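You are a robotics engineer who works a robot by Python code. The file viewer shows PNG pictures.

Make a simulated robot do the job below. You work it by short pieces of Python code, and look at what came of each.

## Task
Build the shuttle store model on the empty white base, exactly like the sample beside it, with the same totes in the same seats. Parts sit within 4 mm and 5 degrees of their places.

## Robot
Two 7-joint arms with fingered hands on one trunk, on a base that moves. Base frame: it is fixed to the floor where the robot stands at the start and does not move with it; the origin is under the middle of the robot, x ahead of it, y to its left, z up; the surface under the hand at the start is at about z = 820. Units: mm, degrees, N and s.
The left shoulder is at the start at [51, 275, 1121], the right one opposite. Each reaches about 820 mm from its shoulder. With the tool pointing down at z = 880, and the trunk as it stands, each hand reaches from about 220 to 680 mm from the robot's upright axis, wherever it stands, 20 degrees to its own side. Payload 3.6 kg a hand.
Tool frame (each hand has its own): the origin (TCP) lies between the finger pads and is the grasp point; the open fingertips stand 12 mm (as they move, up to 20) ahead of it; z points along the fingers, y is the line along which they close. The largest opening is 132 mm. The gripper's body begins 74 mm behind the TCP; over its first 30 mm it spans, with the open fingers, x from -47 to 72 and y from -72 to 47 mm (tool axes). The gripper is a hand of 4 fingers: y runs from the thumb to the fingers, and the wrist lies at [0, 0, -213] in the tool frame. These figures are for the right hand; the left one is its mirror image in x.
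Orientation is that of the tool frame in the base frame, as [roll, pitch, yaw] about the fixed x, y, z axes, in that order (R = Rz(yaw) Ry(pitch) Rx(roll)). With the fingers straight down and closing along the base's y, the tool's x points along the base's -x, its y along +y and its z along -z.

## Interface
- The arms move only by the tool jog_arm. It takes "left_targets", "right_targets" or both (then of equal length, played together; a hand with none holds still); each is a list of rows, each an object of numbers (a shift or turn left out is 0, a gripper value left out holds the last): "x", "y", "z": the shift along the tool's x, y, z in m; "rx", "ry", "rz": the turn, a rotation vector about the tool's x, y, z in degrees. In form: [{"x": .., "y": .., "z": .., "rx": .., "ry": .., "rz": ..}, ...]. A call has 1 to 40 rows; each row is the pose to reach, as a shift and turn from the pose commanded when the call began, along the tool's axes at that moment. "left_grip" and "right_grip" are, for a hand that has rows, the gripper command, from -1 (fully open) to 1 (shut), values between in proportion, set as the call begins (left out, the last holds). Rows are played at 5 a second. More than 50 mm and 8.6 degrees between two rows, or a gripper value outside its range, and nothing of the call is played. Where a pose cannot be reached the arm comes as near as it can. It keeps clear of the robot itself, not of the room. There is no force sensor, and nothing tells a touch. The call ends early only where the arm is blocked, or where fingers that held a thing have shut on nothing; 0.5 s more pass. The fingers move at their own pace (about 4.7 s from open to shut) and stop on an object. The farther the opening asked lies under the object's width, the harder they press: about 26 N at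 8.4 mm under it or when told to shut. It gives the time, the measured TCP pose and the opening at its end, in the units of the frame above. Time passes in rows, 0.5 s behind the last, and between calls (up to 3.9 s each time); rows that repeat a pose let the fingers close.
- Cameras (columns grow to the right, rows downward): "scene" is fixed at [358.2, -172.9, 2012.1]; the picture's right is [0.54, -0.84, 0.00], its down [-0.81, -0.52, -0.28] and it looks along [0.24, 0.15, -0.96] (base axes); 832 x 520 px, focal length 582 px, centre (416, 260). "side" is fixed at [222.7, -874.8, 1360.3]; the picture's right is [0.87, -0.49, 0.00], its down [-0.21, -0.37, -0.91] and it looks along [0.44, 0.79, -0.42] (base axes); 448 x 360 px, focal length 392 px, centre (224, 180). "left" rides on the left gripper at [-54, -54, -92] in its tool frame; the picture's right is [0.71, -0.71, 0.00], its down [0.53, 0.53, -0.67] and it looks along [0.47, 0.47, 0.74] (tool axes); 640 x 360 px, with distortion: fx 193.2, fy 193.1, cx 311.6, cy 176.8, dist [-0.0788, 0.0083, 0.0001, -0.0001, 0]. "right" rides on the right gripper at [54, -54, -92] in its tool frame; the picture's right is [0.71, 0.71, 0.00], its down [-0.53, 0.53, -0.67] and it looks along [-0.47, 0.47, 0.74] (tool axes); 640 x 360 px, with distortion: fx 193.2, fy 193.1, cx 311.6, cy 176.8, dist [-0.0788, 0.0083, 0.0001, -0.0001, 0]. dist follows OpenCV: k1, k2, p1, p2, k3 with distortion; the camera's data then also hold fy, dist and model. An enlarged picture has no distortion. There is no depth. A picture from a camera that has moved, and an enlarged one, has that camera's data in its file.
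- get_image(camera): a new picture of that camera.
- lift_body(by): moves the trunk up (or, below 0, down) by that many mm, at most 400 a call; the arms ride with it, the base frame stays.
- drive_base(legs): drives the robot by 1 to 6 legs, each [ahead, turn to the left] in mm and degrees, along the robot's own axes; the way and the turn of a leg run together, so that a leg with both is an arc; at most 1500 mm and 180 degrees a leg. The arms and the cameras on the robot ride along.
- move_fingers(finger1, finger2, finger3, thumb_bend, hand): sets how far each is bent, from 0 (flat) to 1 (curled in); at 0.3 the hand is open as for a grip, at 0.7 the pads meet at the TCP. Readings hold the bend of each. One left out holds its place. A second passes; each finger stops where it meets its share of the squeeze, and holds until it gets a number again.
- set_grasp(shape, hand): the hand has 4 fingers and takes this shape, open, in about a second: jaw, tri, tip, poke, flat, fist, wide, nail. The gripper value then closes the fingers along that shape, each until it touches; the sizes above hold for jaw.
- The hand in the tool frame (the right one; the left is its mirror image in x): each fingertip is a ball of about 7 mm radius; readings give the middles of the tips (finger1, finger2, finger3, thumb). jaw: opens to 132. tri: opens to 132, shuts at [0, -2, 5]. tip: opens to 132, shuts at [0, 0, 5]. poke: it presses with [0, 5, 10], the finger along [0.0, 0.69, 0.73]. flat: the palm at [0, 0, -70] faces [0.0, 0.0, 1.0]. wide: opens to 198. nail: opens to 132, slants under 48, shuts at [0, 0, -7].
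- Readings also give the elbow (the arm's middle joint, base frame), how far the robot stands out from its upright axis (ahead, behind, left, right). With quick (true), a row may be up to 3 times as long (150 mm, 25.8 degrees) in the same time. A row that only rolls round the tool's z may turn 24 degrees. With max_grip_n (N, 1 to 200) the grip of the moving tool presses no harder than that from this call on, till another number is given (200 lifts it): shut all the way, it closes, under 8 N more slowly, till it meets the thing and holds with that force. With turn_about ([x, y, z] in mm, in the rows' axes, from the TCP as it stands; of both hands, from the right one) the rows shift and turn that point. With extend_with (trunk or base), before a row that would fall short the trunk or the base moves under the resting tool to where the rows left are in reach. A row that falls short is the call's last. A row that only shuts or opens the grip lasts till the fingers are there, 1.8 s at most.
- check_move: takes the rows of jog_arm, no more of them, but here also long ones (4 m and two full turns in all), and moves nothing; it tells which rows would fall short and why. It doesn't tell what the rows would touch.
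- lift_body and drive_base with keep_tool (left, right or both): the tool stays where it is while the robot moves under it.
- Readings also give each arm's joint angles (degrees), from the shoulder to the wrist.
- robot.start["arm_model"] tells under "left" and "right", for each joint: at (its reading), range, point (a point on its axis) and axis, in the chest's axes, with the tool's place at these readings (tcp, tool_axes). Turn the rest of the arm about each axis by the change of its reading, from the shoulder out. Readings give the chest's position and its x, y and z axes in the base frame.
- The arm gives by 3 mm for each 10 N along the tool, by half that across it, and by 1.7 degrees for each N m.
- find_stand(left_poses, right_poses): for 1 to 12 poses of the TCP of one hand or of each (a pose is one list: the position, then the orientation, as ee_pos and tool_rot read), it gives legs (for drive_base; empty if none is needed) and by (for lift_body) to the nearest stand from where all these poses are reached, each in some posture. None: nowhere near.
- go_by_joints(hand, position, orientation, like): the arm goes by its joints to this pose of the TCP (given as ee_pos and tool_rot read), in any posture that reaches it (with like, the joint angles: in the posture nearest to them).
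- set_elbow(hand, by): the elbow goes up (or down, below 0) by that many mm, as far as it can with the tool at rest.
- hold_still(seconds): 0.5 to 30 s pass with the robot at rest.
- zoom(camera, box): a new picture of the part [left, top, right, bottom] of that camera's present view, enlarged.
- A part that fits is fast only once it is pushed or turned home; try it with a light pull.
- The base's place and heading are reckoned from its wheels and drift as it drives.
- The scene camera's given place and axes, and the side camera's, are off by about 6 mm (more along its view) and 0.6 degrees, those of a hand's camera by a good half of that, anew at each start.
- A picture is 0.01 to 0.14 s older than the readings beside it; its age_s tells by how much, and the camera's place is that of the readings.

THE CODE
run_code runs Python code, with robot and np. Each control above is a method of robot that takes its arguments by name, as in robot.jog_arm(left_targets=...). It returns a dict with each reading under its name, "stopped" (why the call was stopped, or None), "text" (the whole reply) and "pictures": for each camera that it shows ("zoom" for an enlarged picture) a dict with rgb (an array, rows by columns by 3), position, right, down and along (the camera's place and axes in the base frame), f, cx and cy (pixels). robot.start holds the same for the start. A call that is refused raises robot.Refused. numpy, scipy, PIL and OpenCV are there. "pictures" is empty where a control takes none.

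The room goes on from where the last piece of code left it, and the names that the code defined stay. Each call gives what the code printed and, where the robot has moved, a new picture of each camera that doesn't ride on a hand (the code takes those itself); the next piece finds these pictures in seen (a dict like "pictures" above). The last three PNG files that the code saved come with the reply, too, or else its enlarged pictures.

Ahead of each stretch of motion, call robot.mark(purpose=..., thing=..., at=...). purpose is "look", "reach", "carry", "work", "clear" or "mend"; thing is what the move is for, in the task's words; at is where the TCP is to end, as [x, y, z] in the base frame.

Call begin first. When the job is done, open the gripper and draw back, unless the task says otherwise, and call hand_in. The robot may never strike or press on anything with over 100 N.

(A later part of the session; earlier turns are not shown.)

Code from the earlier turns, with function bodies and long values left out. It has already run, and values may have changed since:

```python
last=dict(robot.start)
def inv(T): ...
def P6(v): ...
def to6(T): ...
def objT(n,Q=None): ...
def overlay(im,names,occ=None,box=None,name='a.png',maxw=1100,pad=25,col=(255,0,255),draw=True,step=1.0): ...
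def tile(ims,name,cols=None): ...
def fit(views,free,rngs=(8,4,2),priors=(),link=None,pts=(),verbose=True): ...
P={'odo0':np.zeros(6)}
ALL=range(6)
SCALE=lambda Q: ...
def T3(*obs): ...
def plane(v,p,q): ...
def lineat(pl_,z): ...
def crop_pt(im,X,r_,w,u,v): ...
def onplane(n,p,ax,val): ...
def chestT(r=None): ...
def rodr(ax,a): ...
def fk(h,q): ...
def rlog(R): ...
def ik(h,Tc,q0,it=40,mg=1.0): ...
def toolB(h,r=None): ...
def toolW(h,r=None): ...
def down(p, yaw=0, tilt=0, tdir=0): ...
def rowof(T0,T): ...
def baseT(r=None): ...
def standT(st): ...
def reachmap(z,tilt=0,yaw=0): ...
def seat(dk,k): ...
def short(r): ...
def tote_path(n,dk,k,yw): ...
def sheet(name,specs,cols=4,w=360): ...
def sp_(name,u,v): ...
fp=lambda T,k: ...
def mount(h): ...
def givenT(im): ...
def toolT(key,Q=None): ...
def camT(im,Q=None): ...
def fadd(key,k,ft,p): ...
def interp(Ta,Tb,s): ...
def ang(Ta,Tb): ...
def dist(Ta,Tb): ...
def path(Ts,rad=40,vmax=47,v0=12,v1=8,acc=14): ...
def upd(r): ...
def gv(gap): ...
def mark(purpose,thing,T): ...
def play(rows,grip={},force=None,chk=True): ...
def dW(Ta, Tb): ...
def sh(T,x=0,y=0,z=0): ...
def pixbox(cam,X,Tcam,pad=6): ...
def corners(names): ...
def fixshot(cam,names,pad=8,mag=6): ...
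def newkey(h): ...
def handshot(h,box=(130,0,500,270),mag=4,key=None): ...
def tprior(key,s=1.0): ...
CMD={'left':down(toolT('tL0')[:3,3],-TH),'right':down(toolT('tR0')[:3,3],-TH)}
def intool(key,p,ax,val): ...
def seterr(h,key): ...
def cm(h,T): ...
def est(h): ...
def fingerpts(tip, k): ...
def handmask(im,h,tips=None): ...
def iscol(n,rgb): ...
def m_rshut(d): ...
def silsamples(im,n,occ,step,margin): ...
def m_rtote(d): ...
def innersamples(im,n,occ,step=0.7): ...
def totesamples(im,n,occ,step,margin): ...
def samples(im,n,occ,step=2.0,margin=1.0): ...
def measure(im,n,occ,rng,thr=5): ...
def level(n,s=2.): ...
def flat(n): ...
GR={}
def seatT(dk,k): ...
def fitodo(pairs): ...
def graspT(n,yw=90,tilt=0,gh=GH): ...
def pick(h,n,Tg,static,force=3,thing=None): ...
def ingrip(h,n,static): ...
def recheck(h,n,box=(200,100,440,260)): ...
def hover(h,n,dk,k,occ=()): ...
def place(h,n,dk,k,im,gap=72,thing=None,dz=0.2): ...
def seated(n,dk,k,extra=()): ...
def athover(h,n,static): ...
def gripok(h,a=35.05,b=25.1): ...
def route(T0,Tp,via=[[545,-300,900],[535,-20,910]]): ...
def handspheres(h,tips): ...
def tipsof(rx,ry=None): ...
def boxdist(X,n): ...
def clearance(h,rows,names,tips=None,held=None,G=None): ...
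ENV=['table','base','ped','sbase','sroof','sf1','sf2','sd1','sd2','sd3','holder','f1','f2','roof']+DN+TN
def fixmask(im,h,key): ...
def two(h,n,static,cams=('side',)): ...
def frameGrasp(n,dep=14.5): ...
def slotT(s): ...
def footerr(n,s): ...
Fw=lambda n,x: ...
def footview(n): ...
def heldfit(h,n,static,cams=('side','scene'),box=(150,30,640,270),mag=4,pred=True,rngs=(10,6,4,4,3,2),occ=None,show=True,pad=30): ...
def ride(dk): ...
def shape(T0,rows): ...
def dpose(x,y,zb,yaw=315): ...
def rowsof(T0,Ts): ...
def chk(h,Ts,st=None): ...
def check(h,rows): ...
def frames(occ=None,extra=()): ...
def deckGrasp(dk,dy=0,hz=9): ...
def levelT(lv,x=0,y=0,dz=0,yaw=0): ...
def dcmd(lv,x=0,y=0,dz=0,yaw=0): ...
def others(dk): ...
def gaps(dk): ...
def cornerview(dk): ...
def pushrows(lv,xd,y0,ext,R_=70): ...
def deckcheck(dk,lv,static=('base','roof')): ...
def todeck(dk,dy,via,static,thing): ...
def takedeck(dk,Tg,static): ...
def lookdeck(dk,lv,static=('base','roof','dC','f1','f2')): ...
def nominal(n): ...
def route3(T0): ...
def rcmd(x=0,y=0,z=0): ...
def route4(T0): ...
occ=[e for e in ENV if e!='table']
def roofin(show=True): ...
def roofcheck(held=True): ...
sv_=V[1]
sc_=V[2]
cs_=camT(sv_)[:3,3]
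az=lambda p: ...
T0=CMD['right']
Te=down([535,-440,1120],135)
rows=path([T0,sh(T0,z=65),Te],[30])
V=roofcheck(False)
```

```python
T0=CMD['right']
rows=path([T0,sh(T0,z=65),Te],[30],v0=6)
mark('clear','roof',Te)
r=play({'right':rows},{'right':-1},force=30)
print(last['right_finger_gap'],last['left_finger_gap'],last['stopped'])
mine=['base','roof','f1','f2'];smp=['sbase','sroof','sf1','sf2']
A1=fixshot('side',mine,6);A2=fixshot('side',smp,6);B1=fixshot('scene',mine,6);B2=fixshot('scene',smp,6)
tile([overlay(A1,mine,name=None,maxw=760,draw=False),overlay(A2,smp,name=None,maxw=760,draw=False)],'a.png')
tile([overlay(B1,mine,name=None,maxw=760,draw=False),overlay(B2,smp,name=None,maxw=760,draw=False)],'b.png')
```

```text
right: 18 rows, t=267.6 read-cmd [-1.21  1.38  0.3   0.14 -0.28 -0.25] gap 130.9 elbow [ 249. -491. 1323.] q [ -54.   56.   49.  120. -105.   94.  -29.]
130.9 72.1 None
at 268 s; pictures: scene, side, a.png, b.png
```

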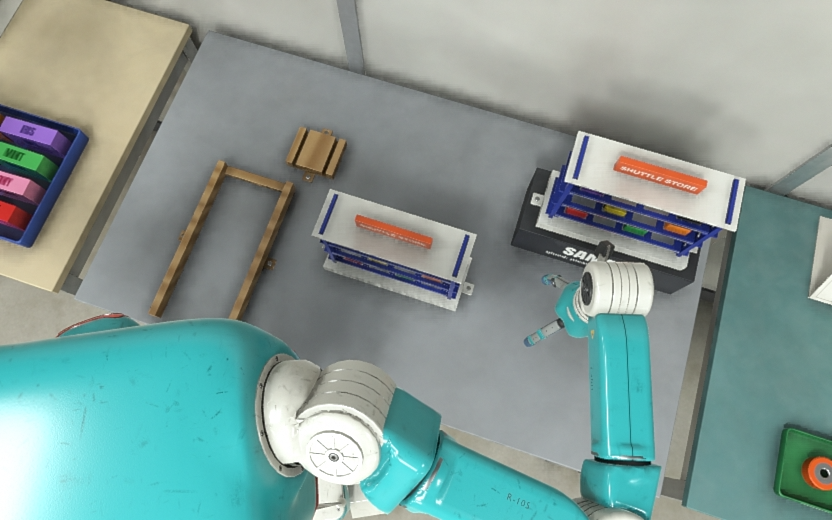

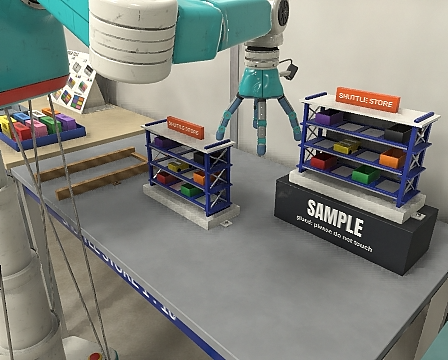

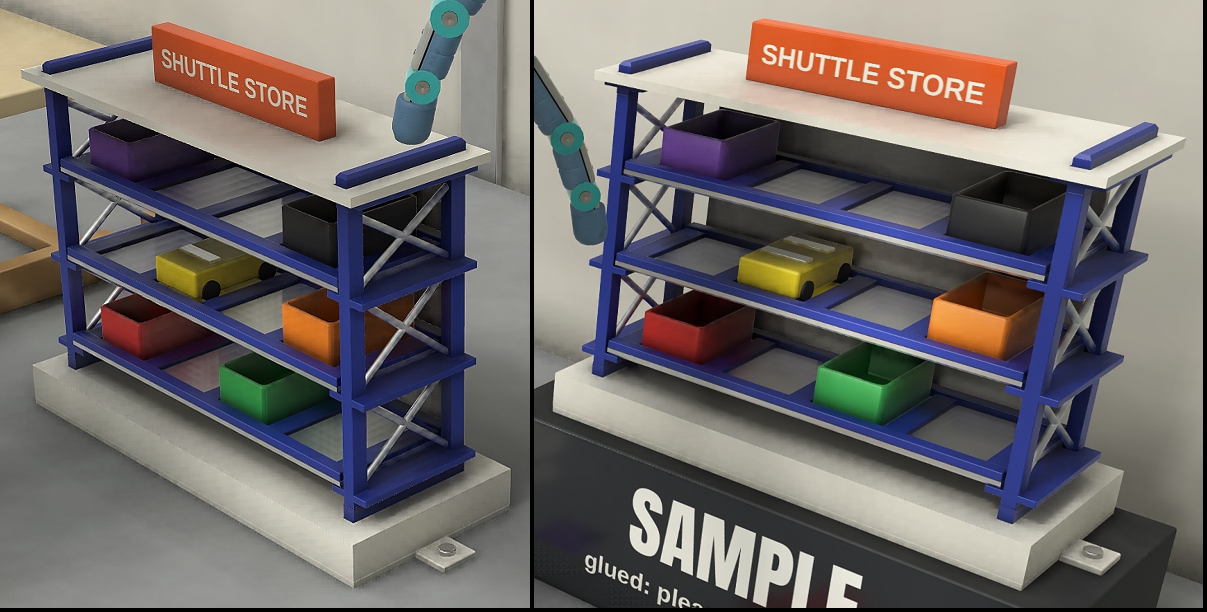

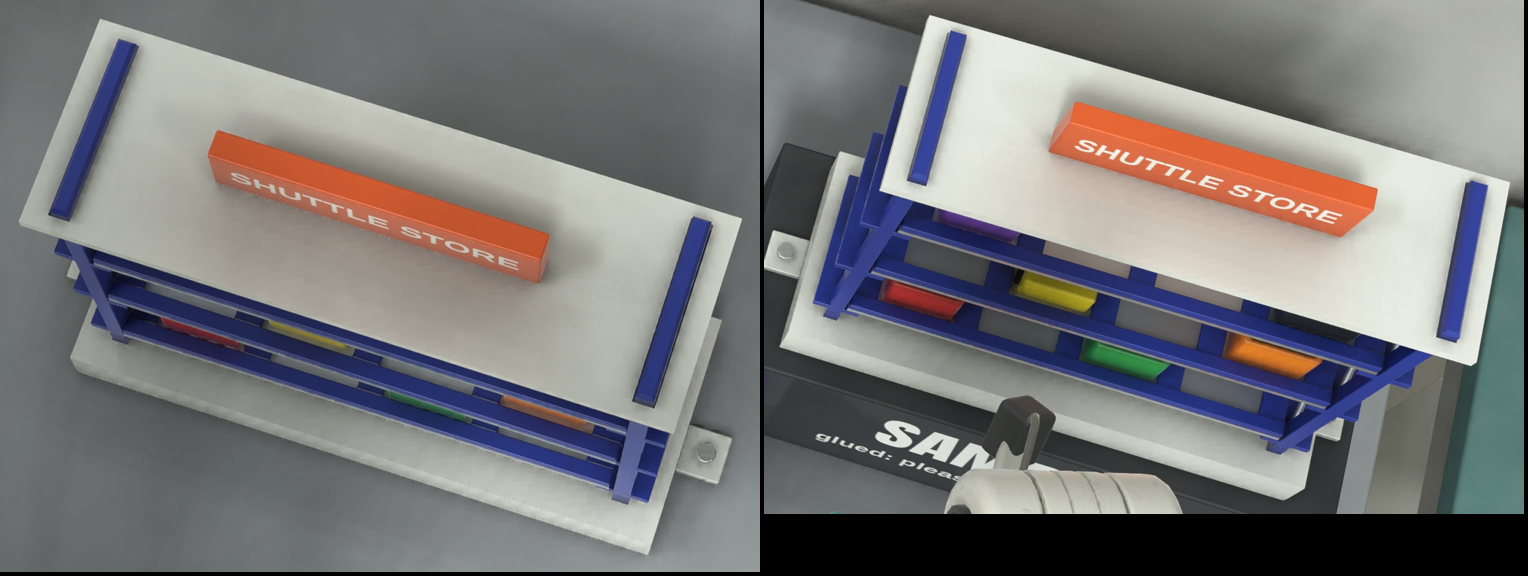

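```python
key=handshot('right',(0,0,640,360),1)['key']
V=[fixmask(A1,'right',key),B1]
b0=P['base'].copy()
fit([(v,['base'],occ) for v in V],{'base':ALL},(4,3,2),[level('base',0.1)]);print('base moved',P['base']-b0);P['base']=b0
fit([(v,['roof'],occ) for v in V],{'roof':ALL},(6,4,3,2),[]);print('roof',dW(objT('roof'),nominal('roof')))
frames()
for n in ['dB','dA','dC']:
    fit([(v,[n],occ) for v in V],{n:ALL},(4,3,2),[level(n,0.3)]);print(n,dW(objT(n),nominal(n)))
for n in ['red','green','shuttle','orange','purple','black']:
    fit([(v,[n],occ) for v in V],{n:ALL},(6,4,3,2),[(n,P[n].copy(),[2,2,1,1,1,2])]);print(n,dW(objT(n),nominal(n)))
names=['roof','f1','f2','dB','dA','dC','red','green','shuttle','orange','purple','black']
S2={k:v.copy() for k,v in P.items()}
for n in names: P[n]=to6(nominal(n))
o=overlay(A1,names,occ=occ,name=None,maxw=1300,pad=25,step=2.0)
P.update(S2)
tile([o],'a.png')
```

```text
side/base 318/348 0.08; scene/base 231/302 0.06
base moved [-0.02 -0.02  0.01  0.    0.01 -0.02]
side/roof 475/562 0.13; scene/roof 647/730 0.20
roof [ 0.33  0.34 -0.17 -0.01  0.05 -0.17]
side/f1 317/377 0.24; scene/f1 291/321 0.35
f1 vs nominal [ 0.62 -0.15 -0.15  0.05  0.14 -0.12]
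side/f2 691/769 0.30; scene/f2 242/371 0.53
f2 vs nominal [ 0.2   0.37 -0.02 -0.09  0.02  0.12]
side/dB 452/568 0.39; scene/dB 165/292 0.26
dB [-0.32  0.94  0.17  0.04  0.01  0.13]
side/dA 467/602 0.38; scene/dA 200/300 0.22
dA [-0.29  0.11  0.16  0.02 -0.03 -0.32]
side/dC 437/598 0.39; scene/dC 170/188 0.30
dC [-0.05 -0.95  0.08  0.02 -0.04 -0.06]
side/red 147/239 0.21; scene/red 42/83 0.14
red [-1.18  0.87  0.2  -0.47  0.1   0.62]
side/green 179/230 0.20; scene/green 58/77 0.32
green [-1.36  0.76  0.51 -0.39 -0.08  0.58]
side/shuttle 88/209 0.30; scene/shuttle 49/63 0.04
shuttle [ 0.02  0.14  0.5  -0.68  0.55  0.02]
side/orange 204/335 0.21; scene/orange 10/66 0.13
orange [ 0.17  1.45  0.13  0.04  0.12 -0.96]
side/purple 110/238 0.10
purple [-0.22 -0.02  0.3   0.13 -0.14  0.05]
side/black 215/282 0.19
black [ 0.4  -1.    0.42 -0.79  0.12 -0.67]
at 268 s; pictures: a.png
```

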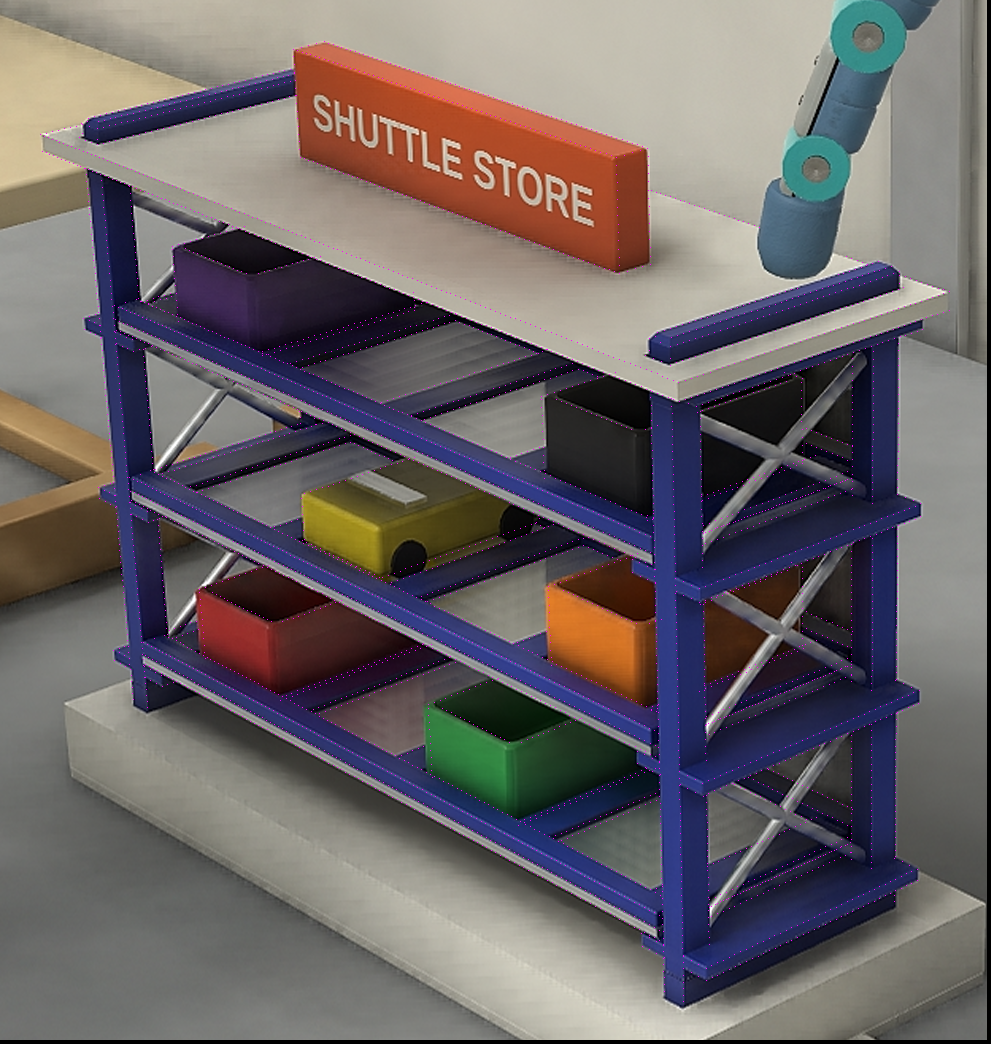

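```python
S2={k:v.copy() for k,v in P.items()}
X_=objT('sbase')@inv(objT('base'))
for n in names+['base']: P[n]=to6(X_@P6(S2[n]))
o=overlay(A2,names+['base'],occ=names+['base'],name=None,maxw=1300,pad=25,step=2.0)
P.update(S2)
tile([o],'a.png')
```

```text
at 268 s; pictures: a.png
```

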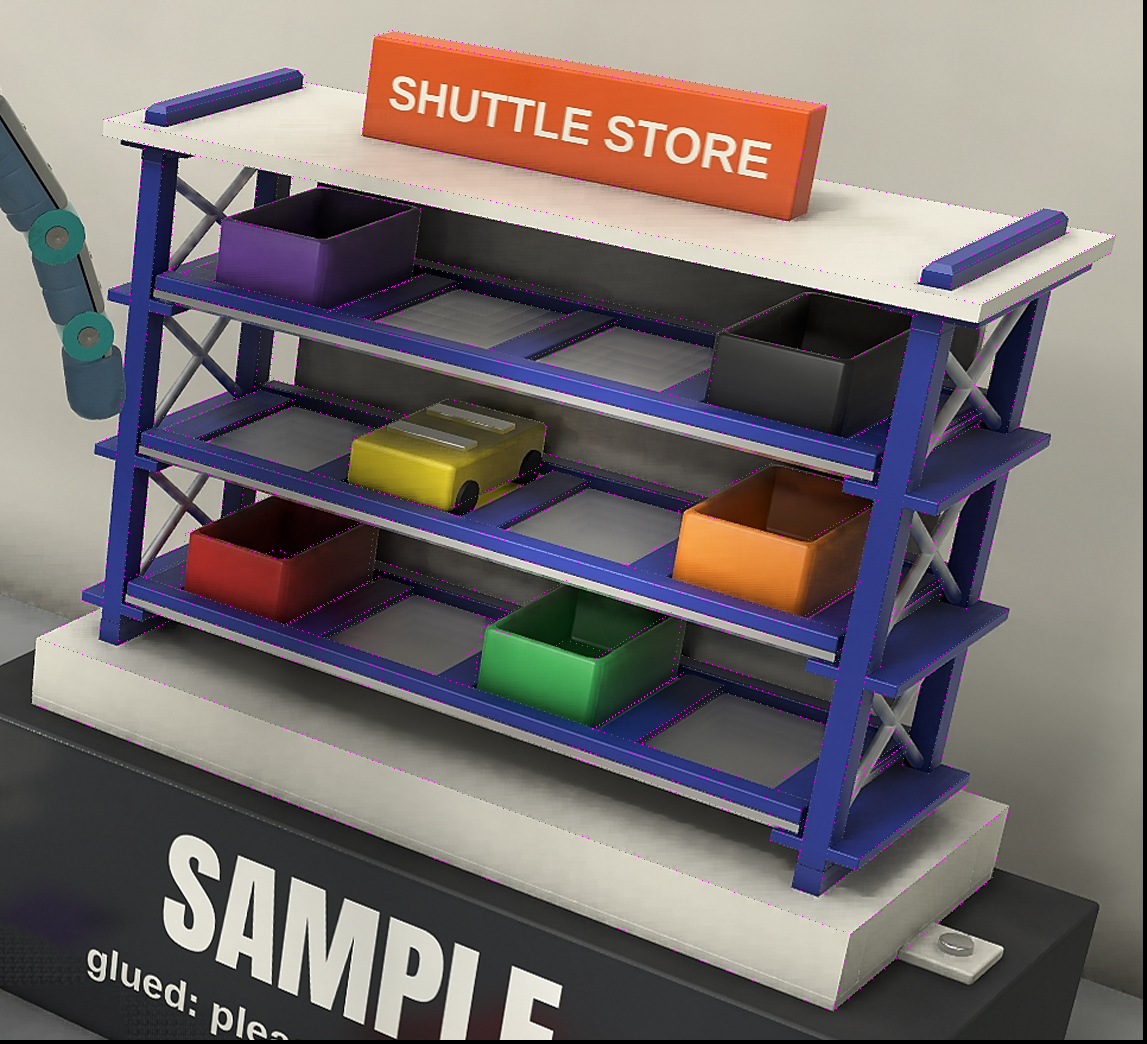

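Request:
hand_in()

```text
Handed in.
```

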